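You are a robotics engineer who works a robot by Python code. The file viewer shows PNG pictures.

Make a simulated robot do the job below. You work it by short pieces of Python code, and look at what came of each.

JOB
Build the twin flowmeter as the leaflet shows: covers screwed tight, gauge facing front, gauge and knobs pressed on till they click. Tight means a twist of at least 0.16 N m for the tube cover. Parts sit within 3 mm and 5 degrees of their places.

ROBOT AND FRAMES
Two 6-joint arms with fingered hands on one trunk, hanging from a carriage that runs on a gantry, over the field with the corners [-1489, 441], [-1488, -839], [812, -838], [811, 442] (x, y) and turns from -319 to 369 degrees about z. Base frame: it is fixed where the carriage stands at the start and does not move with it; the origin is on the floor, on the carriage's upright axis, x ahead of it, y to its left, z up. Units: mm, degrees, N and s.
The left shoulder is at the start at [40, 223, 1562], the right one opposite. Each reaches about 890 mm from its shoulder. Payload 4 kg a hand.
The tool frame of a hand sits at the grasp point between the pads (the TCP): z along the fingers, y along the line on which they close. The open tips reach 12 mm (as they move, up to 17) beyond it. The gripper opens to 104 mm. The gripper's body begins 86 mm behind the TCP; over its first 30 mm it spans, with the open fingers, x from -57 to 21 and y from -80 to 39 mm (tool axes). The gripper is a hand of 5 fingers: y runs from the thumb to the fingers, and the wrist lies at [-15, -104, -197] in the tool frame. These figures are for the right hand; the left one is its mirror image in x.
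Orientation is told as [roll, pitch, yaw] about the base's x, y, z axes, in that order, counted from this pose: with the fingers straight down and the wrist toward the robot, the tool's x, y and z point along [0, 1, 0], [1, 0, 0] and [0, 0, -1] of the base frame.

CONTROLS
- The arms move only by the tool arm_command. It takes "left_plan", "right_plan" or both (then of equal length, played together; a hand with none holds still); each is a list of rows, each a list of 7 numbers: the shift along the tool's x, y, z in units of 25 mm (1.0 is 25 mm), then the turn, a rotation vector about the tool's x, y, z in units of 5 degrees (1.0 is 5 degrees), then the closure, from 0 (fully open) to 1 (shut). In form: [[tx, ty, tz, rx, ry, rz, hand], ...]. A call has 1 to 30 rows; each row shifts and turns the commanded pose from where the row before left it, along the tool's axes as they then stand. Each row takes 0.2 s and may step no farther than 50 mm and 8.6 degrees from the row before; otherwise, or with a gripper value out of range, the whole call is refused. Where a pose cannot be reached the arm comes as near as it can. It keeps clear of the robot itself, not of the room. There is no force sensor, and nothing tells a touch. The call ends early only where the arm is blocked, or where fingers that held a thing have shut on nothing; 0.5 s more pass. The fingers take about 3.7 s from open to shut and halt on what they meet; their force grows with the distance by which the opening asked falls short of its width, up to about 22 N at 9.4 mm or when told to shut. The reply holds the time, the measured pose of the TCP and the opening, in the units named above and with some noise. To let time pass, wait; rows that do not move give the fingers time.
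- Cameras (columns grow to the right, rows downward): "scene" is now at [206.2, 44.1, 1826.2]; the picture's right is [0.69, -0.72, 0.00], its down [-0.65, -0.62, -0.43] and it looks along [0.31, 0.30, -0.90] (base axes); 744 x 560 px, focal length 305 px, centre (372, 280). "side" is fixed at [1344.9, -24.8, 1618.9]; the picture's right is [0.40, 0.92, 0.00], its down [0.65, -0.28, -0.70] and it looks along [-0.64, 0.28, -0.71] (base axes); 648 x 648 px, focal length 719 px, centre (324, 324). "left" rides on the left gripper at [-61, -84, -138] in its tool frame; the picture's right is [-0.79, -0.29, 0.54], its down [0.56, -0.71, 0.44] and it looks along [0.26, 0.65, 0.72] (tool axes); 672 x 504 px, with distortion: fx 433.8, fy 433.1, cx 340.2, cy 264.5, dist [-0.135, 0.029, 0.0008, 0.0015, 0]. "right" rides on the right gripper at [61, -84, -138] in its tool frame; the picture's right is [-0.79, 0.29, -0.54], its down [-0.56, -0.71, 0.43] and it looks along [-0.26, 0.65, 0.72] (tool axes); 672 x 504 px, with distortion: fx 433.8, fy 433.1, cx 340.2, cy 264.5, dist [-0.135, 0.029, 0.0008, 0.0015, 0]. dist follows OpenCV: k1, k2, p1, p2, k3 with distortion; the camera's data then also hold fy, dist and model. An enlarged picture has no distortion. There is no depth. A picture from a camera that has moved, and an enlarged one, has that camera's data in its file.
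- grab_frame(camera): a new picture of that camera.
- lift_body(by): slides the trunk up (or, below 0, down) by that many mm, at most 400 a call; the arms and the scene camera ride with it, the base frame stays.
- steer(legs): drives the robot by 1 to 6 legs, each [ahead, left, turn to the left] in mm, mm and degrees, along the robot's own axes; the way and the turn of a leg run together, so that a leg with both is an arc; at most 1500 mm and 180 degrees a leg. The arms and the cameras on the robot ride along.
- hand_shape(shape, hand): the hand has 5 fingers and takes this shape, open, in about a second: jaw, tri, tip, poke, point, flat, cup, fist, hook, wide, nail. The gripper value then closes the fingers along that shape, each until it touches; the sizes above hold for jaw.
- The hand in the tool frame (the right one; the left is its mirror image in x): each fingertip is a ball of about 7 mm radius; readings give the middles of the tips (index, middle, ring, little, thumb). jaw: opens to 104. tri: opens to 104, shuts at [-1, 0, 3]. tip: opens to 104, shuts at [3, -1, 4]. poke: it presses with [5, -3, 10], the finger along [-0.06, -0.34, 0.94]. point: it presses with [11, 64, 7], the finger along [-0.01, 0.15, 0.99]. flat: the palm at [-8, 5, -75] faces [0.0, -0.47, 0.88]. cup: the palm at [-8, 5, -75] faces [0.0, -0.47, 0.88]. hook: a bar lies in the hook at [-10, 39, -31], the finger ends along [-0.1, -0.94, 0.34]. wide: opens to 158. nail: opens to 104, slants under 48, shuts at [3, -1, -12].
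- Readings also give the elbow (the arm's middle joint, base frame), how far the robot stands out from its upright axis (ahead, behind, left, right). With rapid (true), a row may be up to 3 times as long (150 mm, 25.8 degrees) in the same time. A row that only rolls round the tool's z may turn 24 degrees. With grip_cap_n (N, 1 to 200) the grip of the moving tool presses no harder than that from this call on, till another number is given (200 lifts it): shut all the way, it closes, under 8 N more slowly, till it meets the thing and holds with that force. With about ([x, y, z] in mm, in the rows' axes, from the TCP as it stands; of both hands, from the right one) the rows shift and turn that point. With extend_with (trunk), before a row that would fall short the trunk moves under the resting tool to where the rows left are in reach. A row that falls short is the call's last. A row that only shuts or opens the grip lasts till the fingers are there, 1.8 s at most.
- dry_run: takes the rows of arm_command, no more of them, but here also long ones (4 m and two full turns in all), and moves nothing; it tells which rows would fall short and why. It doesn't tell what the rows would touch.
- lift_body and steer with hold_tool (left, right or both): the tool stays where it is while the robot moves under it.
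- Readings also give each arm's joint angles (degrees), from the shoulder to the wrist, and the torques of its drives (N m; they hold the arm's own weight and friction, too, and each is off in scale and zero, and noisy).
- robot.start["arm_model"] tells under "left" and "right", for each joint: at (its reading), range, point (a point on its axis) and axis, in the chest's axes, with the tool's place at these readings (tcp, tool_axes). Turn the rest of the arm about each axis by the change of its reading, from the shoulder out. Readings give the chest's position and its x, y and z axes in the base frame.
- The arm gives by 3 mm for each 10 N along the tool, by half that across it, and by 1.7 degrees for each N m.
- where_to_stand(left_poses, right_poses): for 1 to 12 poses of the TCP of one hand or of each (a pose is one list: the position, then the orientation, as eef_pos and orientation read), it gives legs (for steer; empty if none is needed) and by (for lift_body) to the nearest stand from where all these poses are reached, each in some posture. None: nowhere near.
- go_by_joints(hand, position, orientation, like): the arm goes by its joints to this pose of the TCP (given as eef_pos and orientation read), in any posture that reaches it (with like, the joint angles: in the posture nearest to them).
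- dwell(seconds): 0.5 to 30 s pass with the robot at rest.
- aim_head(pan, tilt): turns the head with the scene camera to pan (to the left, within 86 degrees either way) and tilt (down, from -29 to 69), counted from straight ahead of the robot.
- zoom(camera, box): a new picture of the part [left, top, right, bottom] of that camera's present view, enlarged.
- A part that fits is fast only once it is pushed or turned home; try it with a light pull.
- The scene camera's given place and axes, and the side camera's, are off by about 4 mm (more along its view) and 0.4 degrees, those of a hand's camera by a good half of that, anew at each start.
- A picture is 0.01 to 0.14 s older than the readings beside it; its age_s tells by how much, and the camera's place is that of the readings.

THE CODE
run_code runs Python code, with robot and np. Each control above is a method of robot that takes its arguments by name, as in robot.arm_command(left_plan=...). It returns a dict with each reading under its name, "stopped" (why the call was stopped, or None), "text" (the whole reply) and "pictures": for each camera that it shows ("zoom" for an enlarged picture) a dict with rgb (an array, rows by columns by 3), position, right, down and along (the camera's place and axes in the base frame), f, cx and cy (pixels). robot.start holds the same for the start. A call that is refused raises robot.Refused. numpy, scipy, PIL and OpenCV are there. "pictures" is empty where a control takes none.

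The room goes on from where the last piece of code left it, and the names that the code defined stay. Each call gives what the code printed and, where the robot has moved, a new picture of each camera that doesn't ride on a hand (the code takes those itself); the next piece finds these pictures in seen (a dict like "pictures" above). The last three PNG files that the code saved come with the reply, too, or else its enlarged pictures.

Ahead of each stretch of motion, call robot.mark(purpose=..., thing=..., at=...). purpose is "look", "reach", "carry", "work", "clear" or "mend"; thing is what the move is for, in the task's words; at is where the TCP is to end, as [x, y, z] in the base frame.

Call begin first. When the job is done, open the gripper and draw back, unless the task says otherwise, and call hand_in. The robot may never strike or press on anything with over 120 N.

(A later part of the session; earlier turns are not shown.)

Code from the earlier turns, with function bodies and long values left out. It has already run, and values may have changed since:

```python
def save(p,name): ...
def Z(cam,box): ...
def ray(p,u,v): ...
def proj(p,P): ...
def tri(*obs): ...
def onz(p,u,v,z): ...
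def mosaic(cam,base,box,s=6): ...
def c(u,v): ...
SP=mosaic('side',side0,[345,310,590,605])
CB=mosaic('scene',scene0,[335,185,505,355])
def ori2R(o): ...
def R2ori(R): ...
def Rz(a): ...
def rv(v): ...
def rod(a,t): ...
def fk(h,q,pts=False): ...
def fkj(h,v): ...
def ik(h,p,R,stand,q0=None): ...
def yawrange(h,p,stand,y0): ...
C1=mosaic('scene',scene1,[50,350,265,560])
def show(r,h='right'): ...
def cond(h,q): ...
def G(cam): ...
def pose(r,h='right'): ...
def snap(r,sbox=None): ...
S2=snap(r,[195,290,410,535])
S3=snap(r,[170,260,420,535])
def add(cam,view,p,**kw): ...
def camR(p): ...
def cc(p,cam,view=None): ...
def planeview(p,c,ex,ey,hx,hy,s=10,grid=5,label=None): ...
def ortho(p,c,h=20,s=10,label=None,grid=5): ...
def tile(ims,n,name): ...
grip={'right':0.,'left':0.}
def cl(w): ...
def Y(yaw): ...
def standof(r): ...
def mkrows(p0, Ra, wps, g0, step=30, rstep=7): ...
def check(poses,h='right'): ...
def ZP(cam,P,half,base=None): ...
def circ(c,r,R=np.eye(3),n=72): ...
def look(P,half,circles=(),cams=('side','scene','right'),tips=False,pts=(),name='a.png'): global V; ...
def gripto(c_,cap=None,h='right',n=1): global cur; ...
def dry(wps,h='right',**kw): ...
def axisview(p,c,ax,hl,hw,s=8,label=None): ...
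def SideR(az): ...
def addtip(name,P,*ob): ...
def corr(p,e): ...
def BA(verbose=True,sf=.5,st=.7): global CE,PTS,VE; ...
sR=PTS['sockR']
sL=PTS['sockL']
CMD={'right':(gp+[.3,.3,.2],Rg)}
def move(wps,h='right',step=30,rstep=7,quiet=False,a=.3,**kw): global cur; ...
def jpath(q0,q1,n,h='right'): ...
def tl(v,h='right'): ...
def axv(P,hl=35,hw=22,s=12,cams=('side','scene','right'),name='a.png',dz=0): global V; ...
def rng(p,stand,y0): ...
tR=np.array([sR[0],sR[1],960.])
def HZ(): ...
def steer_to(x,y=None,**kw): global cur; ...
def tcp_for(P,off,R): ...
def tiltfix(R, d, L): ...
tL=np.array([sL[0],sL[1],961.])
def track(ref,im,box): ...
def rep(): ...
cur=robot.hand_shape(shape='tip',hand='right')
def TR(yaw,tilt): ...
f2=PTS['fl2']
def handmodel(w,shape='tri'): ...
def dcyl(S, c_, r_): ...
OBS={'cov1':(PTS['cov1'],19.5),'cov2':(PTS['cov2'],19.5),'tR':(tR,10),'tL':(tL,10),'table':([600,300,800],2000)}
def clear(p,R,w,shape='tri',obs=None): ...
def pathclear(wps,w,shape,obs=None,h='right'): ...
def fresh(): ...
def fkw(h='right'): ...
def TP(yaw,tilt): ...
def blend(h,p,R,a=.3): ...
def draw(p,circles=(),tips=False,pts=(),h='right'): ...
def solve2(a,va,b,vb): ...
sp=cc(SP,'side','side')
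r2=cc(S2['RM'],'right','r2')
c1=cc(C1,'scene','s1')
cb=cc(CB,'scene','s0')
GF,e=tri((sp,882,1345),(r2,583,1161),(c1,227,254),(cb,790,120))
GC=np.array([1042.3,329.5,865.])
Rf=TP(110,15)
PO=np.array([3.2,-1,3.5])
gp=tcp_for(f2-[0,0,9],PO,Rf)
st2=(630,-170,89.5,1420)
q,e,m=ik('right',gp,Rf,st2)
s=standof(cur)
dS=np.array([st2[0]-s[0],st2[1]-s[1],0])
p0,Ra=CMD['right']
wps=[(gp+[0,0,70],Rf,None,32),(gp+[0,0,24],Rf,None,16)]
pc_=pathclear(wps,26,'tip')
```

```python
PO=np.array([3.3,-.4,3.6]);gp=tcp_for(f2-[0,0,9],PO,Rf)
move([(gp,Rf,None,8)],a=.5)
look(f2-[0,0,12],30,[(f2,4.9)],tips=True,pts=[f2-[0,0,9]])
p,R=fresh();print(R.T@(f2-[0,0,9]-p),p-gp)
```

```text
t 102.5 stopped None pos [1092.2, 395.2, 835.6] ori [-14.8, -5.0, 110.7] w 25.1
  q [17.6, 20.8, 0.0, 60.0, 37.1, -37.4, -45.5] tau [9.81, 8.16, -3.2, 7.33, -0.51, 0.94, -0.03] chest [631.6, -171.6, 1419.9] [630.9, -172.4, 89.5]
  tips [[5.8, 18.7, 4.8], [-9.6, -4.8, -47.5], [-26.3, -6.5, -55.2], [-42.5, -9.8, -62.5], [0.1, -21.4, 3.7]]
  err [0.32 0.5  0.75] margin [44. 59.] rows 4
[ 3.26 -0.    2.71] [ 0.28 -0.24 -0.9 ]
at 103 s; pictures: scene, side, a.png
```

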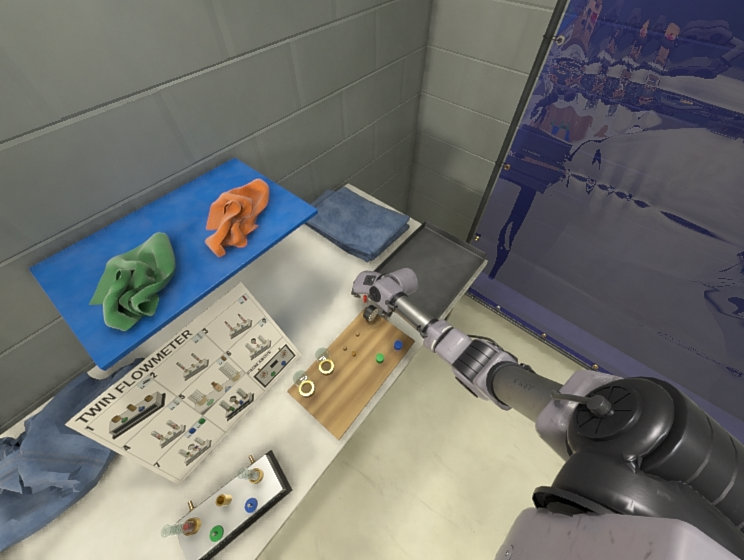

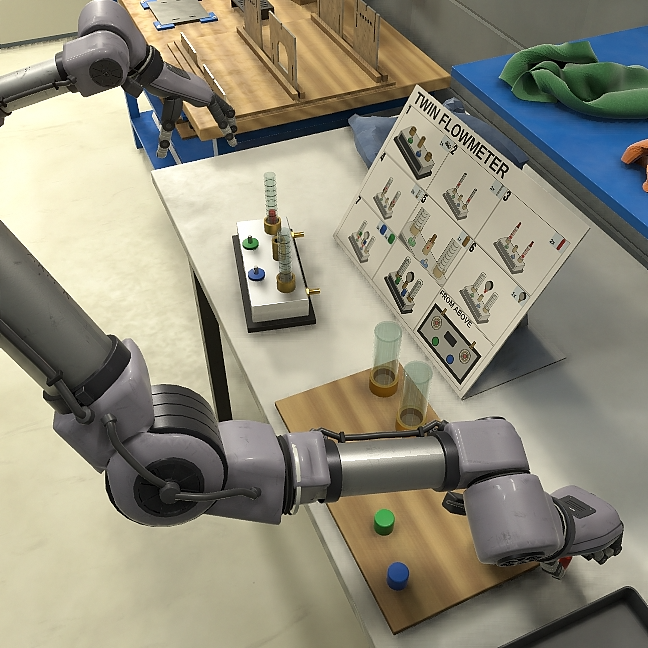

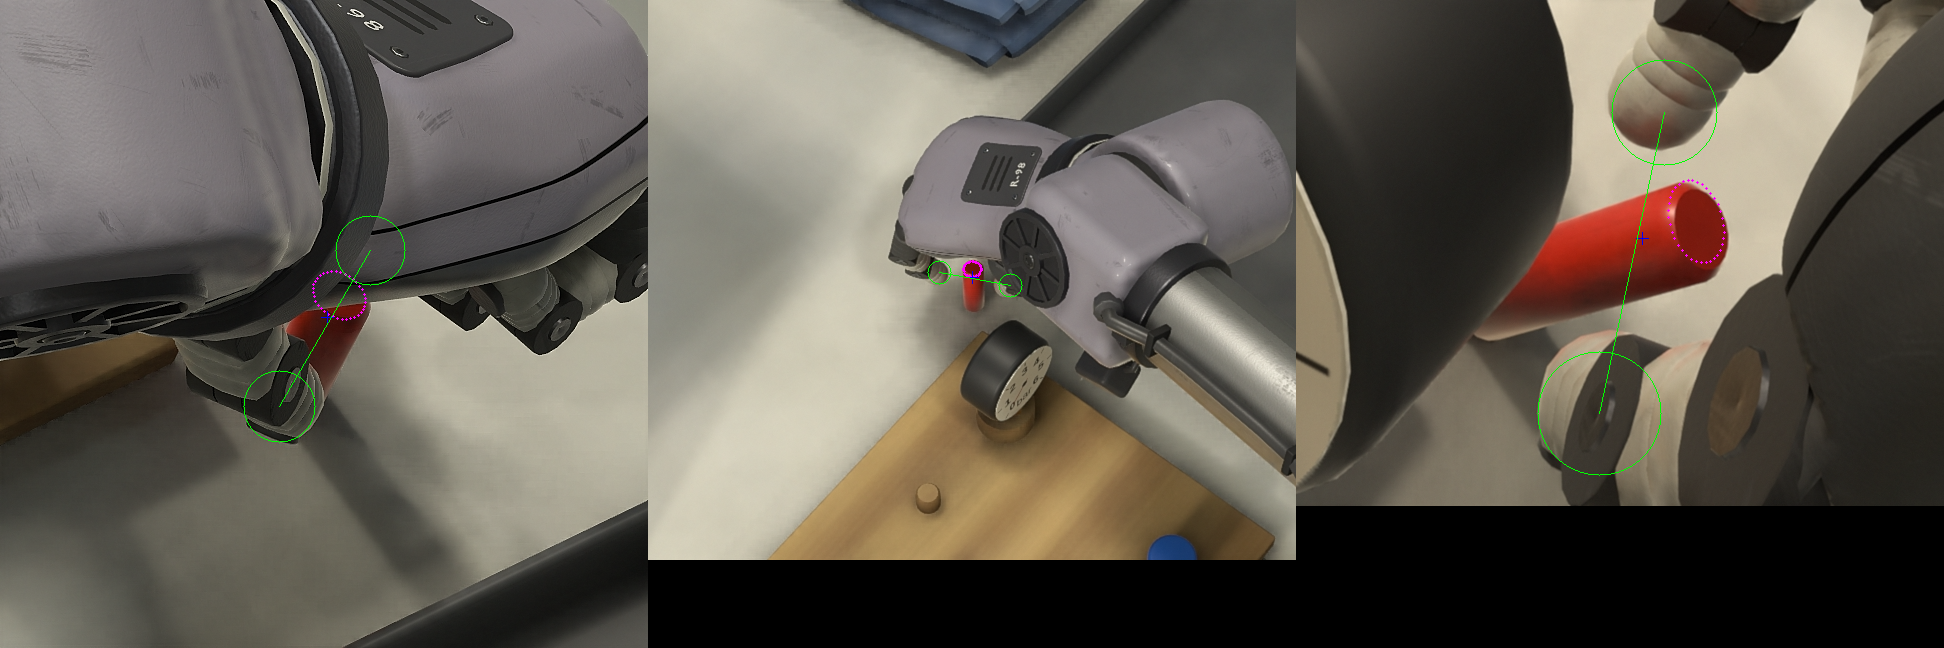

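```python
gripto(cl(3),4);h0=HZ()
assert 7<cur['right_gripper_width']<12
robot.mark(purpose='carry',thing='second red float',at=[542,259,978])
move([(CMD['right'][0]+[0,0,8],None,None,3)],a=0)
h1=HZ();tile([h0['rgb'],h1['rgb']],2,'c.png')
axv(f2,30,25,10,dz=-15)
```

```text
t 104.0 stopped None pos [1092.3, 395.3, 836.0] ori [-14.8, -5.0, 110.7] w 7.3
  q [17.5, 20.8, 0.0, 60.1, 37.0, -37.5, -45.4] tau [10.16, 7.93, -2.85, 7.09, -0.43, 0.88, 0.11] chest [631.6, -171.6, 1419.9] [630.9, -172.4, 89.5]
  tips [[6.0, 7.8, 3.1], [-10.1, -3.7, -51.8], [-26.5, -6.5, -60.6], [-41.8, -9.7, -66.5], [-0.8, -13.1, 3.1]]
t 105.2 stopped None pos [1093.3, 395.3, 842.7] ori [-14.8, -5.0, 110.7] w 7.3
  q [16.8, 21.1, 0.0, 62.5, 36.0, -38.8, -43.7] tau [9.66, 8.47, -2.88, 6.82, -0.43, 0.84, -0.01] chest [631.6, -171.6, 1419.9] [630.9, -172.4, 89.5]
  tips [[6.0, 7.8, 3.1], [-10.2, -4.5, -55.4], [-27.1, -5.8, -61.2], [-41.6, -9.5, -68.0], [-0.8, -13.1, 3.1]]
  err [1.27 0.59 0.01] margin [44. 59.] rows 3
side right= [0.86 0.51] elev 59
scene right= [ 0.67 -0.75] elev 58
right right= [ 0.91 -0.41] elev 45
at 105 s; pictures: scene, side, c.png, a.png
```

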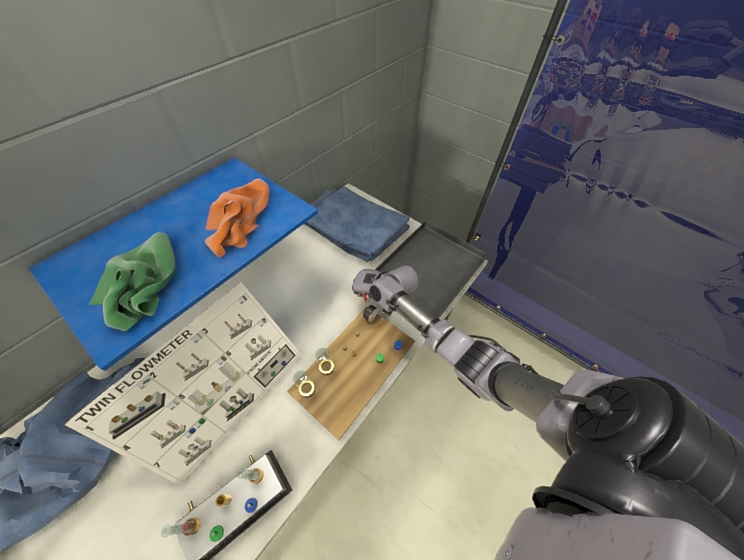

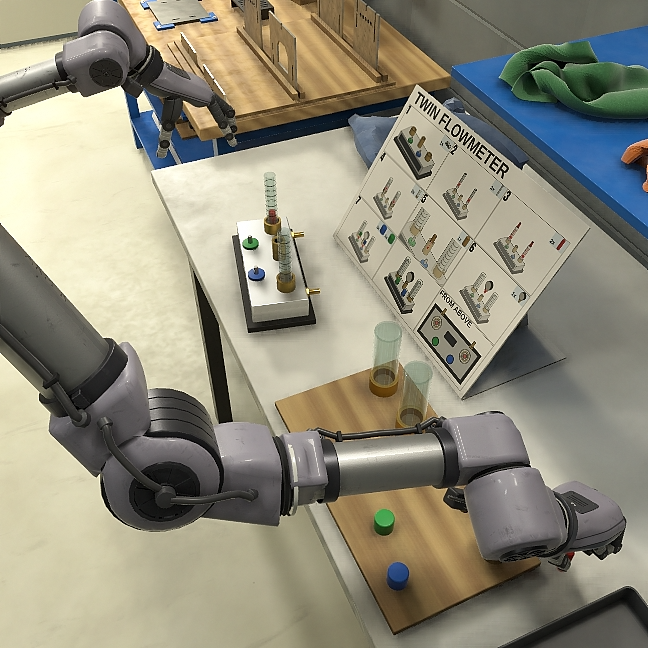

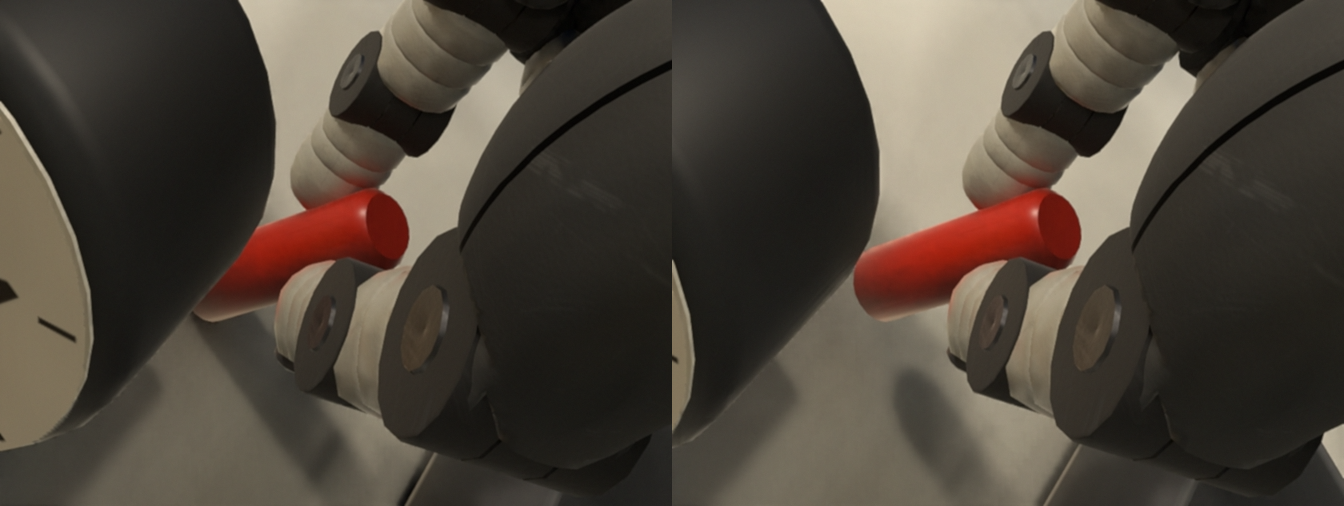

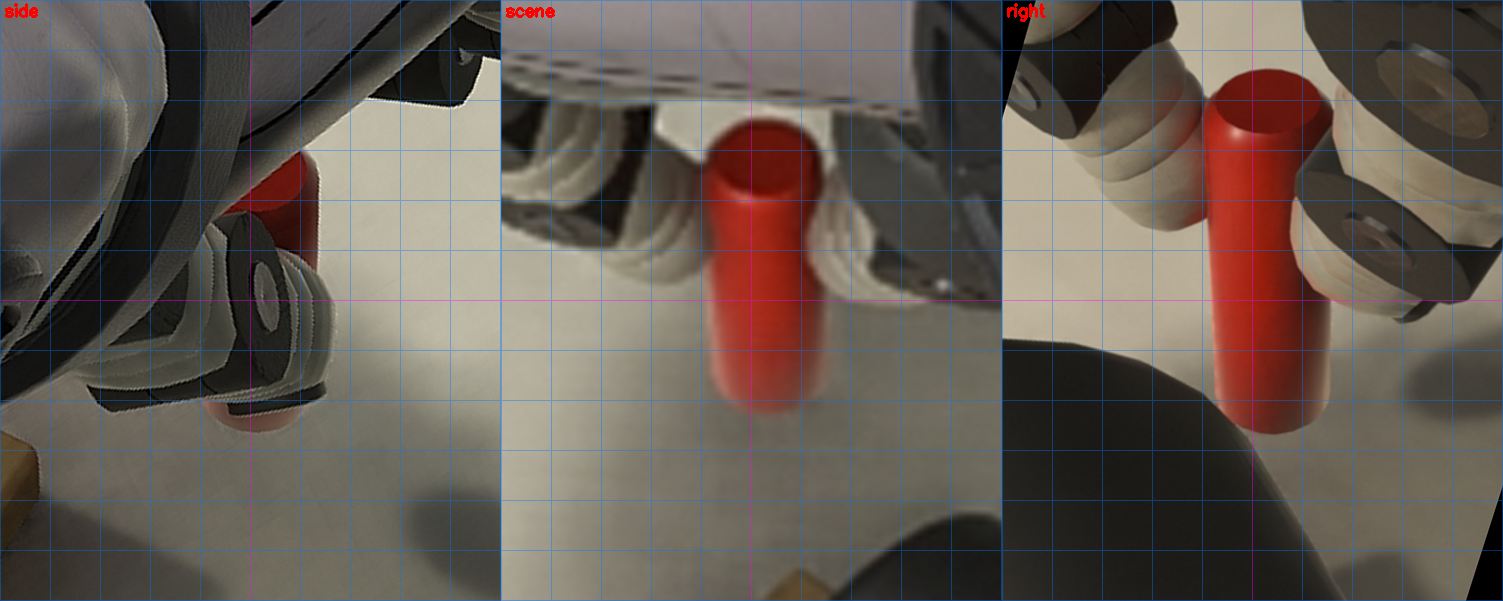

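```python
p0,Ra=CMD['right']
foot=Ra.T@(np.r_[f2[:2]+[1.6,-1.5],807.6]-p0);Rv=tiltfix(Ra,[-.1,.7],38)
Re=Rz(12)@Rv;pe=tcp_for(tR+[0,0,5],foot,Re);st2=(240,-225,89.5,1420);print(ik('right',pe,Re,st2),rng([542,259,955],st2,120),rng([837,326,915],st2,60))
s=standof(cur);dS=np.array([st2[0]-s[0],st2[1]-s[1],0])
wps=[(p0+[0,0,40],None,None,20),(p0+[-12,-3,110],Rv,None,30),([1010,365,1005],Rz(5)@Rv,None,32),(pe+[6,1,14]-dS,Re,None,26)]
pc_=pathclear(wps,10,'tip');print(pc_);assert min(pc_.values())>8
move(wps,a=.5);h2=HZ()
print(track(h1['rgb'],h2['rgb'],(355,195,405,255)))
assert np.abs(track(h1['rgb'],h2['rgb'],(355,195,405,255))).max()<5
steer_to(*st2[:2])
move([(pe,Re,None,6)],a=.5)
h3=HZ();tile([h2['rgb'],h3['rgb']],2,'c.png')
axv(tR,30,20,12,dz=12)
```

```text
(array([ -1.06,  13.  ,   0.  , 117.3 ,  21.83, -70.82, -30.6 ]), 0.001056077291243855, 26.69936333302553) (50, 190) (10, 90)
{'cov1': 163, 'cov2': 103, 'tR': 364, 'tL': 501, 'table': 50, 'g1': 24, 'g2': 44}
t 108.0 stopped None pos [940.0, 315.0, 1017.4] ori [-14.9, -6.1, 122.7] w 6.2
  q [-0.6, 15.6, 0.0, 119.2, 23.5, -72.6, -28.4] tau [5.75, 5.21, -2.51, 7.36, -0.46, 0.83, 0.06] chest [631.7, -171.6, 1419.9] [630.9, -172.4, 89.5]
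  tips [[6.0, 7.8, 3.1], [-10.2, -4.5, -55.4], [-27.1, -5.8, -61.2], [-41.6, -9.5, -68.0], [1.0, -13.4, 3.5]]
  err [ 0.24 -0.52  2.28] margin [25. 67.] rows 12
(np.float64(-3.6), np.float64(0.4))
t 110.5 stopped None pos [552.9, 262.6, 1015.9] ori [-14.8, -6.0, 122.7] w 6.3
  q [-0.6, 15.7, 0.0, 119.2, 23.6, -72.6, -28.3] tau [6.26, 4.55, -2.73, 7.74, -0.35, 1.11, 0.01] chest [242.7, -224.0, 1419.7] [242.0, -223.1, 89.3]
  tips [[6.0, 7.8, 3.1], [-10.2, -4.5, -55.4], [-27.5, -5.0, -62.0], [-41.6, -9.5, -68.0], [-0.9, -12.5, 2.7]]
t 111.7 stopped None pos [543.1, 260.8, 1002.3] ori [-14.8, -6.1, 122.7] w 6.3
  q [-1.3, 12.9, 0.0, 117.9, 21.7, -71.1, -30.3] tau [6.36, 3.57, -2.48, 7.72, -0.44, 0.9, 0.11] chest [241.3, -223.9, 1419.8] [239.2, -225.8, 89.4]
  tips [[6.0, 7.8, 3.1], [-10.2, -4.5, -55.4], [-27.5, -5.0, -62.0], [-41.6, -9.5, -68.0], [-0.9, -12.5, 2.7]]
  err [ 0.94 -0.32  1.18] margin [25. 79.] rows 3
side right= [0.33 0.94] elev 37
scene right= [ 0.75 -0.66] elev 63
right right= [ 0.98 -0.22] elev 46
at 112 s; pictures: scene, side, c.png, a.png
```

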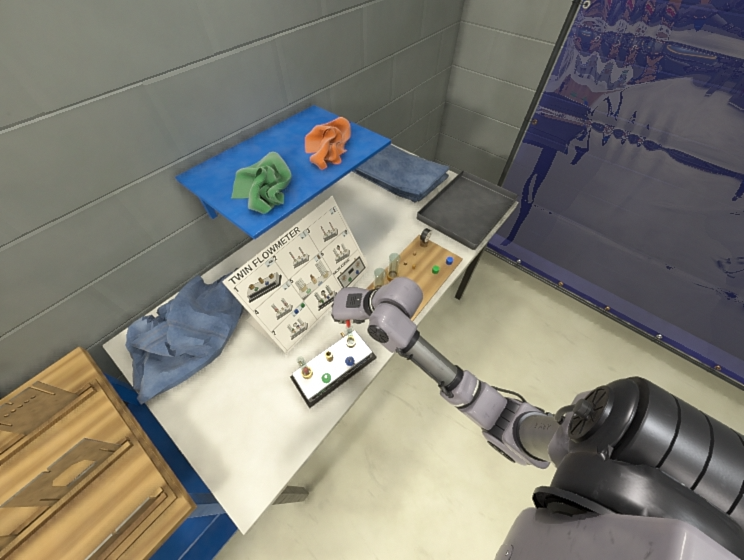

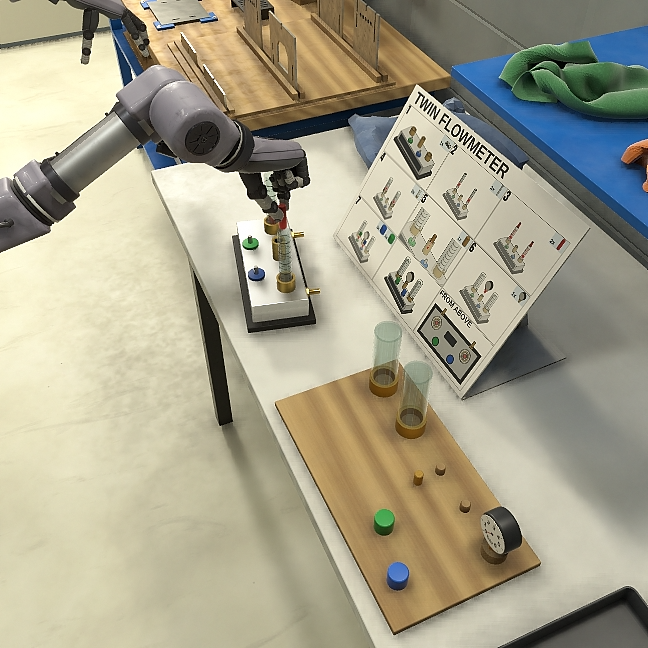

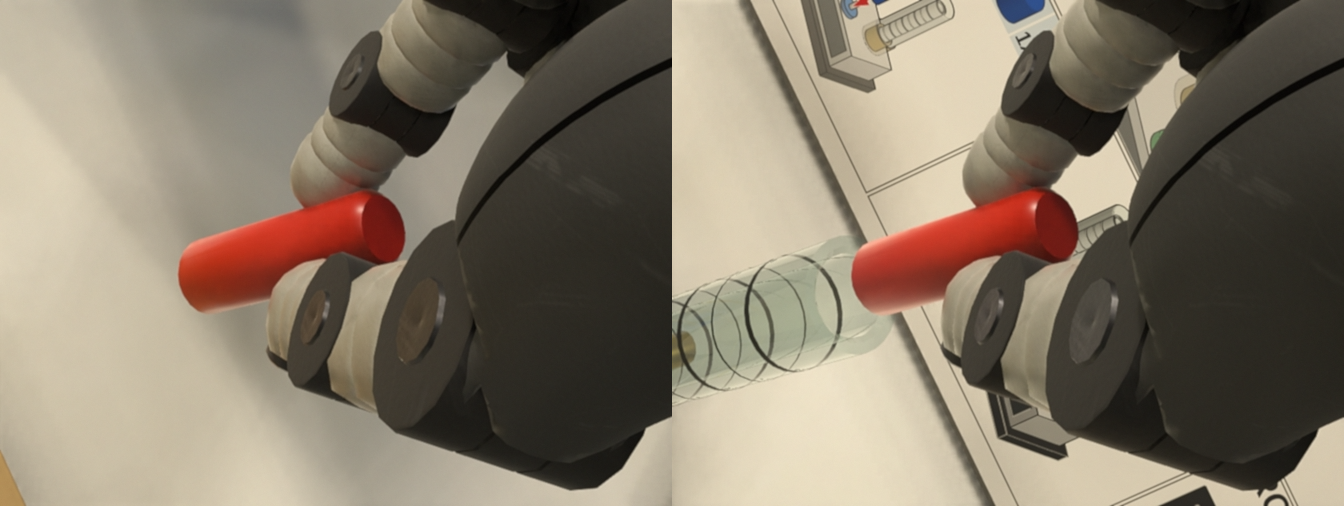

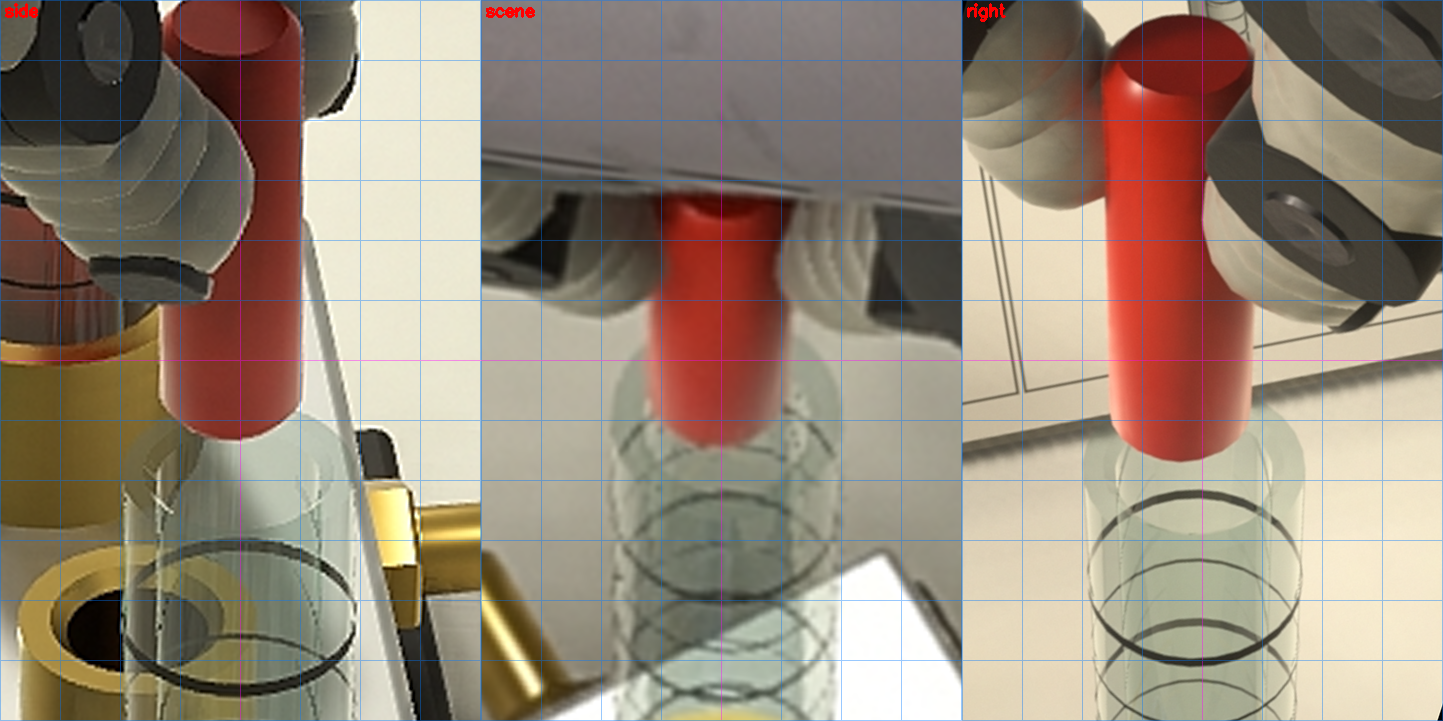

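```python
p0,Ra=CMD['right']
move([(p0+[1.2,.3,-2],None,None,1.3),(p0+[1.2,.3,-10],None,None,2.7)],a=0)
axv(tR,30,20,12,dz=5,cams=('side','right'))
```

```text
t 113.1 stopped None pos [543.0, 261.1, 992.2] ori [-14.8, -6.0, 122.7] w 6.3
  q [-1.8, 12.8, 0.0, 116.5, 21.8, -69.4, -31.0] tau [5.46, 4.07, -2.53, 7.68, -0.51, 1.03, 0.05] chest [241.3, -224.0, 1419.8] [239.2, -225.8, 89.4]
  tips [[6.0, 7.8, 3.1], [-10.2, -4.5, -55.4], [-27.5, -5.0, -62.0], [-41.6, -9.5, -68.0], [-0.9, -12.5, 2.7]]
  err [-0.25 -0.43  1.49] margin [27. 81.] rows 5
side right= [0.33 0.94] elev 38
right right= [ 0.98 -0.2 ] elev 46
at 113 s; pictures: scene, side, a.png
```

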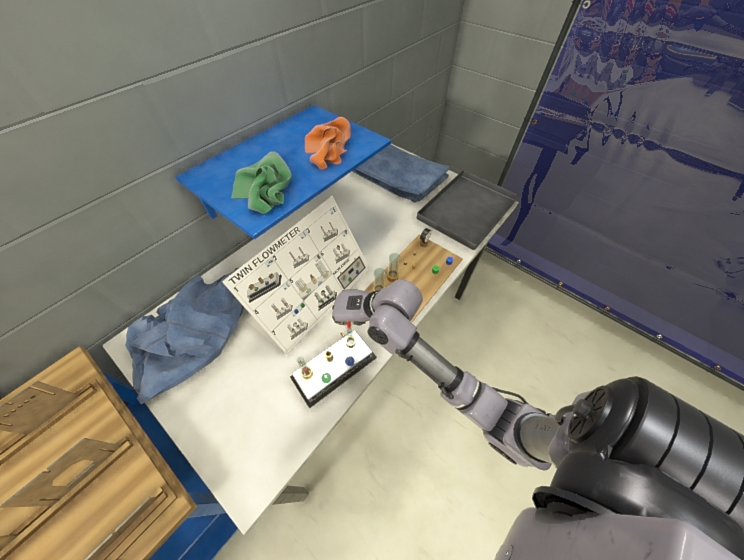

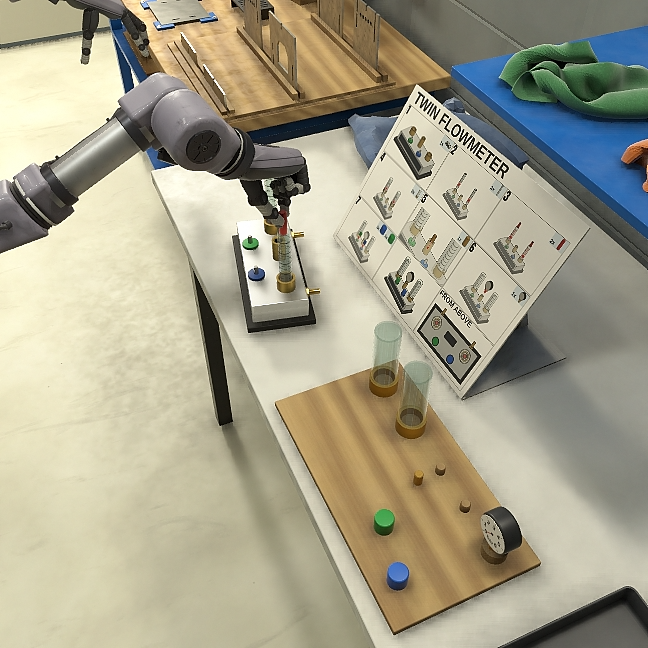

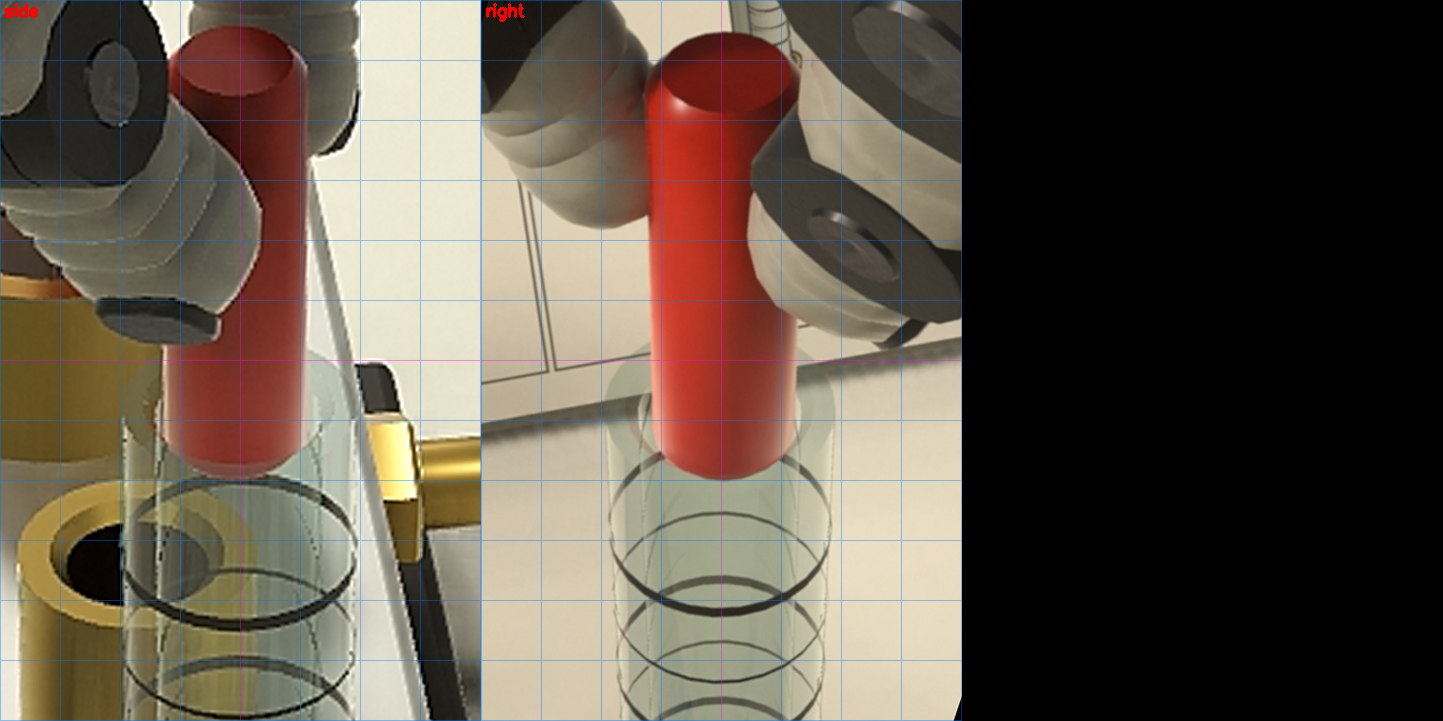

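```python
p0,Ra=CMD['right']
move([(p0+[0,.2,-13.5],None,None,4.5)],a=0)
robot.mark(purpose='clear',thing='second red float',at=[600,270,1015])
gripto(cl(26))
look(sR+[0,0,45],65,[(tR,9.7),(sR+[0,0,20],4.9)],cams=('side','right'))
c2=PTS['cov2'];c1_=PTS['cov1']
for z in (1420,1480,1540):
  for y in (-225,-170,-110):
    for x in (240,200):
        st_=(x,y,89.5,z);print(st_,'R',rng([542,259,953],st_,120),'Rhi',rng([542,259,1075],st_,120),'c2',rng(c2-[0,0,16],st_,50),'c1',rng(c1_-[0,0,16],st_,60))
r3=cc(S3['RM'],'right','r3');sp=cc(SP,'side','side')
tile([ortho(r3,[*c2[:2],829],25,12),ortho(sp,[*c2[:2],829],25,12),ortho(sp,[*c2[:2],810],25,12)],3,'b.png')
```

```text
t 114.3 stopped None pos [543.2, 261.5, 978.7] ori [-14.8, -6.0, 122.7] w 6.3
  q [-2.2, 12.1, 0.0, 114.5, 21.6, -67.3, -32.1] tau [6.23, 3.42, -3.04, 7.64, -0.48, 1.05, -0.04] chest [241.4, -223.9, 1419.8] [239.2, -225.8, 89.4]
  tips [[6.0, 7.8, 3.1], [-10.2, -4.5, -55.4], [-27.5, -5.0, -62.0], [-41.6, -9.5, -68.0], [-0.9, -12.5, 2.7]]
  err [-0.05 -0.23  1.49] margin [28. 84.] rows 4
t 115.8 stopped None pos [543.2, 261.6, 978.7] ori [-14.8, -6.0, 122.7] w 25.5
  q [-2.2, 12.1, 0.0, 114.5, 21.6, -67.3, -32.1] tau [5.96, 3.9, -2.5, 8.23, -0.43, 0.94, 0.04] chest [241.3, -223.9, 1419.8] [239.2, -225.8, 89.4]
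  tips [[6.8, 20.8, 3.7], [-10.0, -4.4, -47.7], [-25.3, -7.0, -56.8], [-42.3, -10.0, -61.9], [0.0, -21.3, 3.1]]
(240, -225, 89.5, 1420) R (50, 190) Rhi (60, 170) c2 (10, 90) c1 (-10, 120)
(200, -225, 89.5, 1420) R (-30, 190) Rhi (0, 170) c2 (20, 70) c1 (0, 110)
(240, -170, 89.5, 1420) R (50, 190) Rhi (60, 180) c2 (-20, 110) c1 (-40, 140)
(200, -170, 89.5, 1420) R (-20, 190) Rhi (10, 180) c2 (-10, 90) c1 (-30, 130)
(240, -110, 89.5, 1420) R (60, 190) Rhi None c2 (-50, 130) c1 (-70, 170)
(200, -110, 89.5, 1420) R (-20, 200) Rhi None c2 (-40, 110) c1 (-60, 150)
(240, -225, 89.5, 1480) R (40, 210) Rhi (50, 180) c2 (40, 60) c1 (10, 100)
(200, -225, 89.5, 1480) R (-70, 210) Rhi (-10, 180) c2 None c1 (20, 80)
(240, -170, 89.5, 1480) R (50, 200) Rhi (60, 180) c2 (0, 90) c1 (-20, 120)
(200, -170, 89.5, 1480) R (-40, 200) Rhi (-10, 180) c2 (20, 70) c1 (-10, 110)
(240, -110, 89.5, 1480) R (50, 200) Rhi (60, 190) c2 (-30, 110) c1 (-50, 150)
(200, -110, 89.5, 1480) R (-30, 200) Rhi (20, 190) c2 (-20, 90) c1 (-40, 130)
(240, -225, 89.5, 1540) R (20, 190) Rhi (50, 190) c2 None c1 (60, 60)
(200, -225, 89.5, 1540) R (-40, 180) Rhi (-30, 190) c2 None c1 None
(240, -170, 89.5, 1540) R (30, 250) Rhi (50, 190) c2 None c1 (10, 100)
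(200, -170, 89.5, 1540) R (-80, 240) Rhi (-20, 190) c2 None c1 (20, 70)
(240, -110, 89.5, 1540) R (40, 210) Rhi (60, 190) c2 (0, 80) c1 (-20, 120)
(200, -110, 89.5, 1540) R (-50, 210) Rhi (-20, 200) c2 (20, 50) c1 (-10, 100)
at 116 s; pictures: scene, side, a.png, b.png
```

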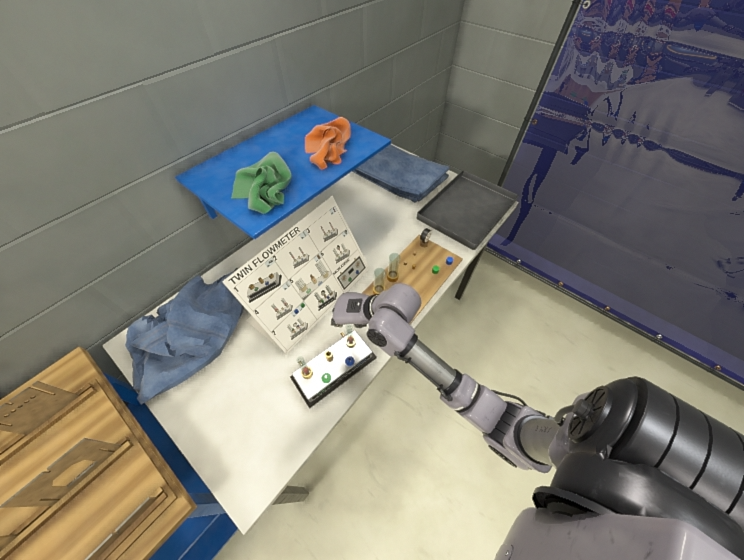

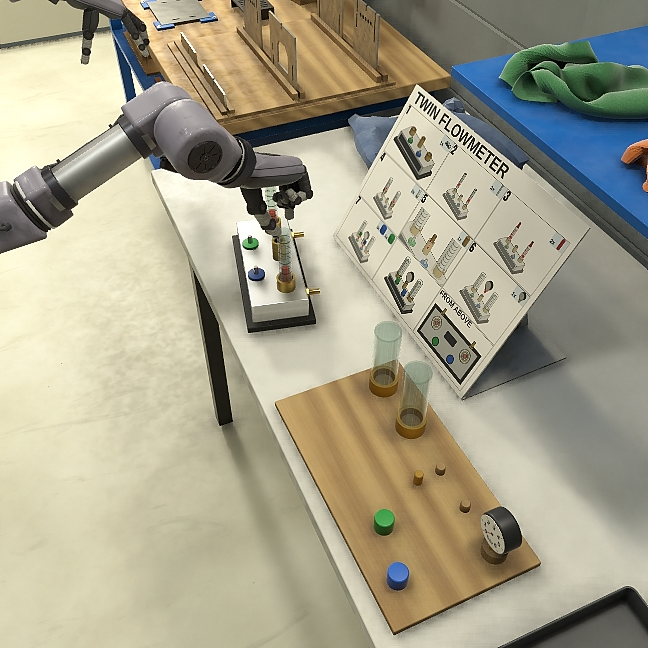

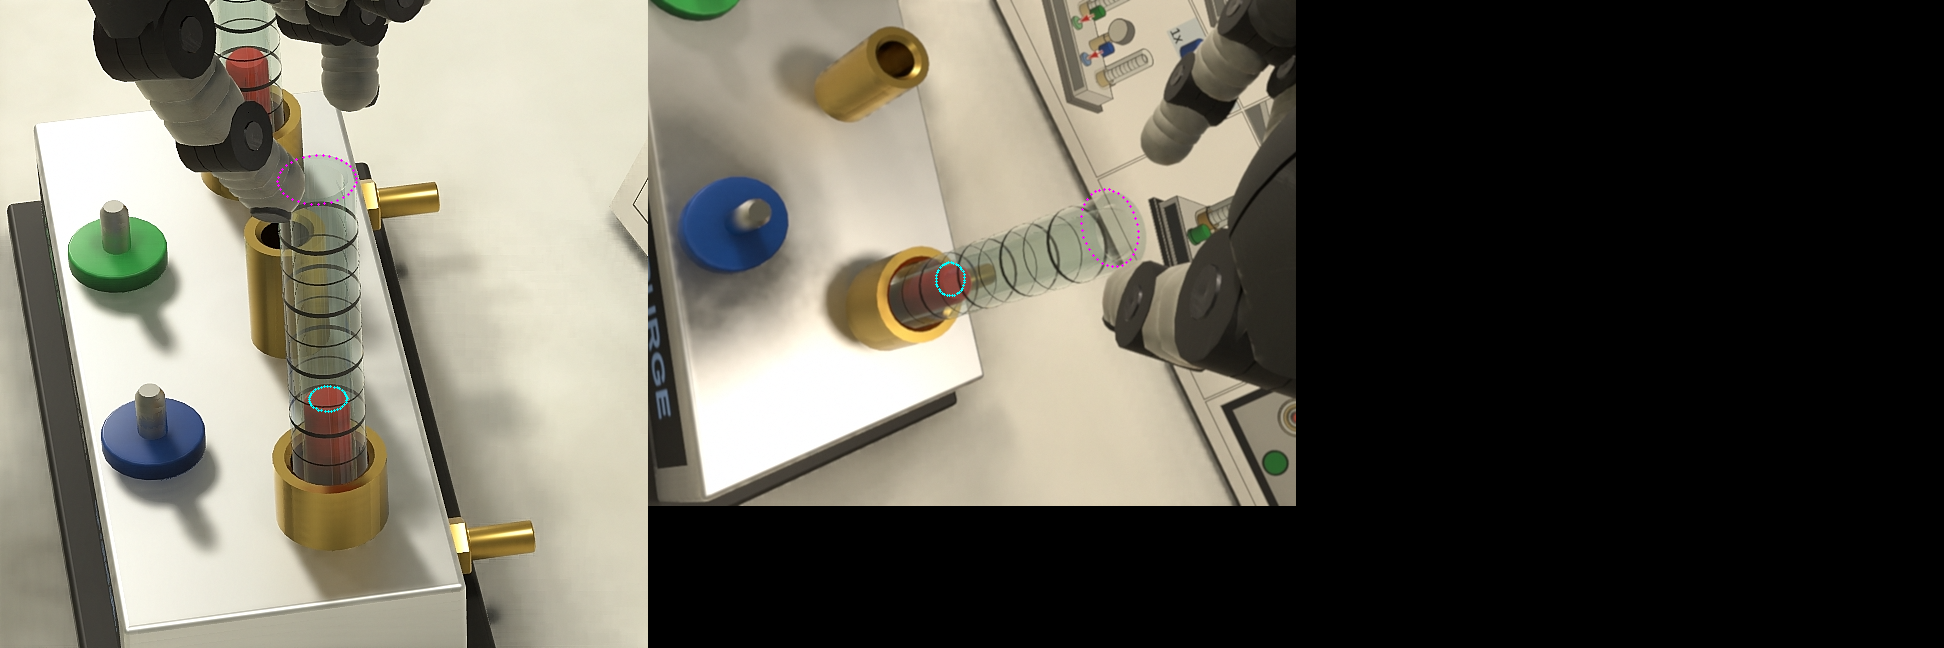

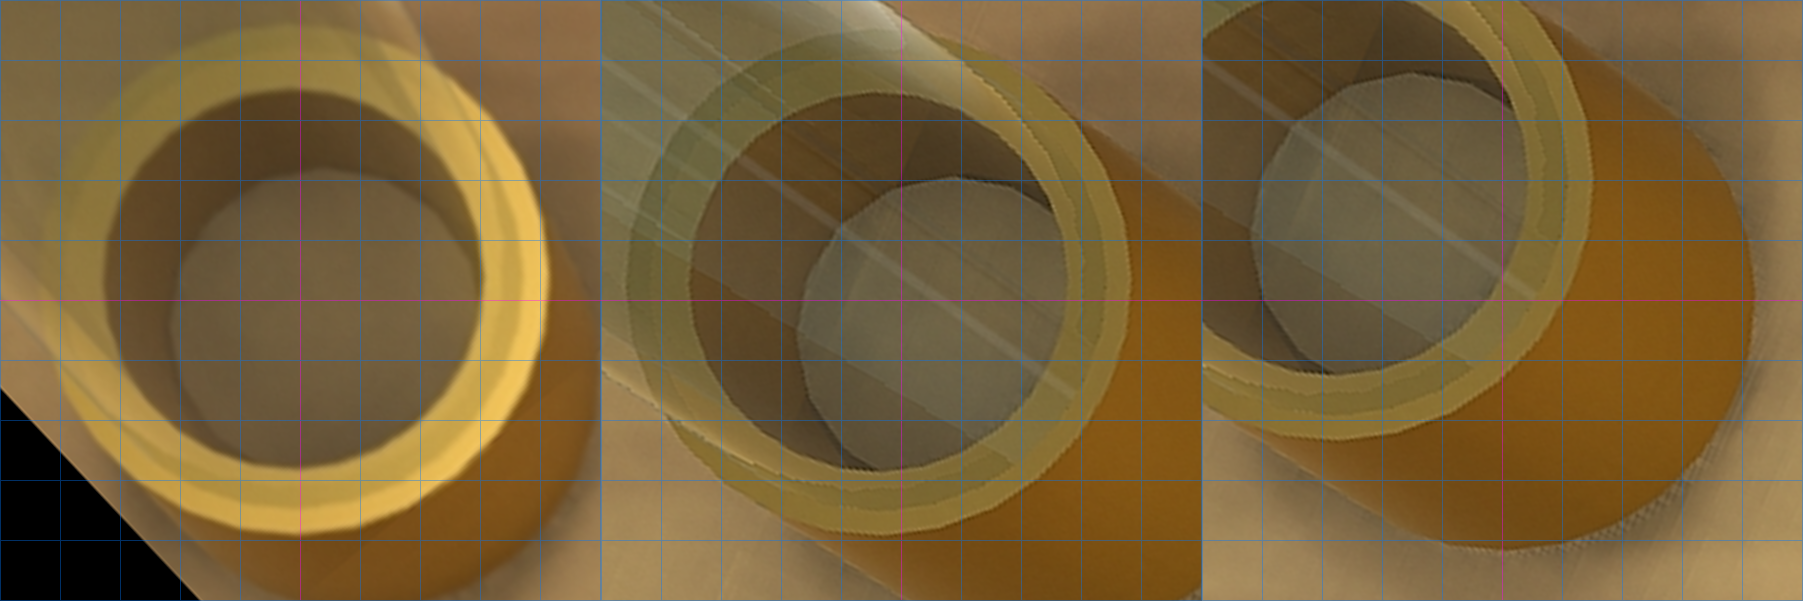

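```python
p0,Ra=CMD['right'];Rc=Y(55)
robot.mark(purpose='reach',thing='first tube cover',at=[837,326,911])
move([(p0+[3,0,20],None,None),([640,268,1012],Y(98),None,30),([800,280,1000],Y(68),None,36)],a=.6)
cur=robot.hand_shape(shape='tri',hand='right');grip['right']=0.
steer_to(195,-185,hold_tool='right')
CO=np.array([-.8,0,-16]);gp=tcp_for(c2,CO,Rc)
wps=[(gp+[-4,-5,50],Y(57),cl(60),12),(gp+[0,0,30],Rc,None,8)];print(pathclear(wps+[(gp,Rc,None)],62,'tri',{k:v for k,v in OBS.items() if k!='cov2'}))
move(wps,a=.7)
look(c2,45,[(c2,18.75)],tips=True)
```

```text
t 118.5 stopped None pos [800.1, 278.9, 1001.8] ori [0.2, 0.0, 67.9] w 25.8
  q [5.9, 42.3, 0.0, 91.0, 27.7, -62.5, 25.2] tau [7.48, 13.26, -2.45, 6.91, -0.89, 1.0, 0.09] chest [241.3, -223.9, 1419.8] [239.2, -225.8, 89.4]
  tips [[6.8, 20.8, 3.7], [-9.8, -3.4, -47.3], [-25.8, -6.8, -54.7], [-42.3, -10.0, -61.9], [0.0, -21.3, 3.1]]
  err [ 0.1 -1.1  1.8] margin [27. 80.] rows 11
t 121.2 stopped None pos [801.5, 277.5, 1001.4] ori [0.1, 0.0, 68.0] w 101.9
  q [-3.9, 53.7, 0.0, 91.6, 36.8, -53.5, 28.9] tau [6.4, 15.86, -3.27, 4.73, -0.84, 0.84, 0.07] chest [197.4, -185.0, 1419.9] [195.8, -188.5, 89.7]
  tips [[10.8, 58.5, 2.6], [-10.1, 59.2, 4.4], [-25.8, -6.8, -54.7], [-42.3, -10.0, -61.9], [0.0, -59.5, 2.1]]
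{'cov1': 34, 'tR': 183, 'tL': 317, 'table': 99, 'g1': 157, 'g2': 133}
t 123.5 stopped None pos [835.4, 327.5, 941.1] ori [-0.3, -0.1, 55.0] w 59.7
  q [16.6, 37.5, 0.0, 64.9, 20.7, -51.9, 25.1] tau [8.73, 13.42, -2.6, 6.72, -0.88, 0.85, 0.03] chest [197.0, -184.7, 1419.9] [195.7, -188.4, 89.7]
  tips [[9.1, 37.0, 3.7], [-9.5, 37.2, 3.2], [-25.8, -6.8, -54.7], [-42.3, -10.0, -61.9], [0.3, -38.1, 2.5]]
  err [-0.94  0.57  0.17] margin [55. 72.] rows 9
at 123 s; pictures: scene, side, a.png
```

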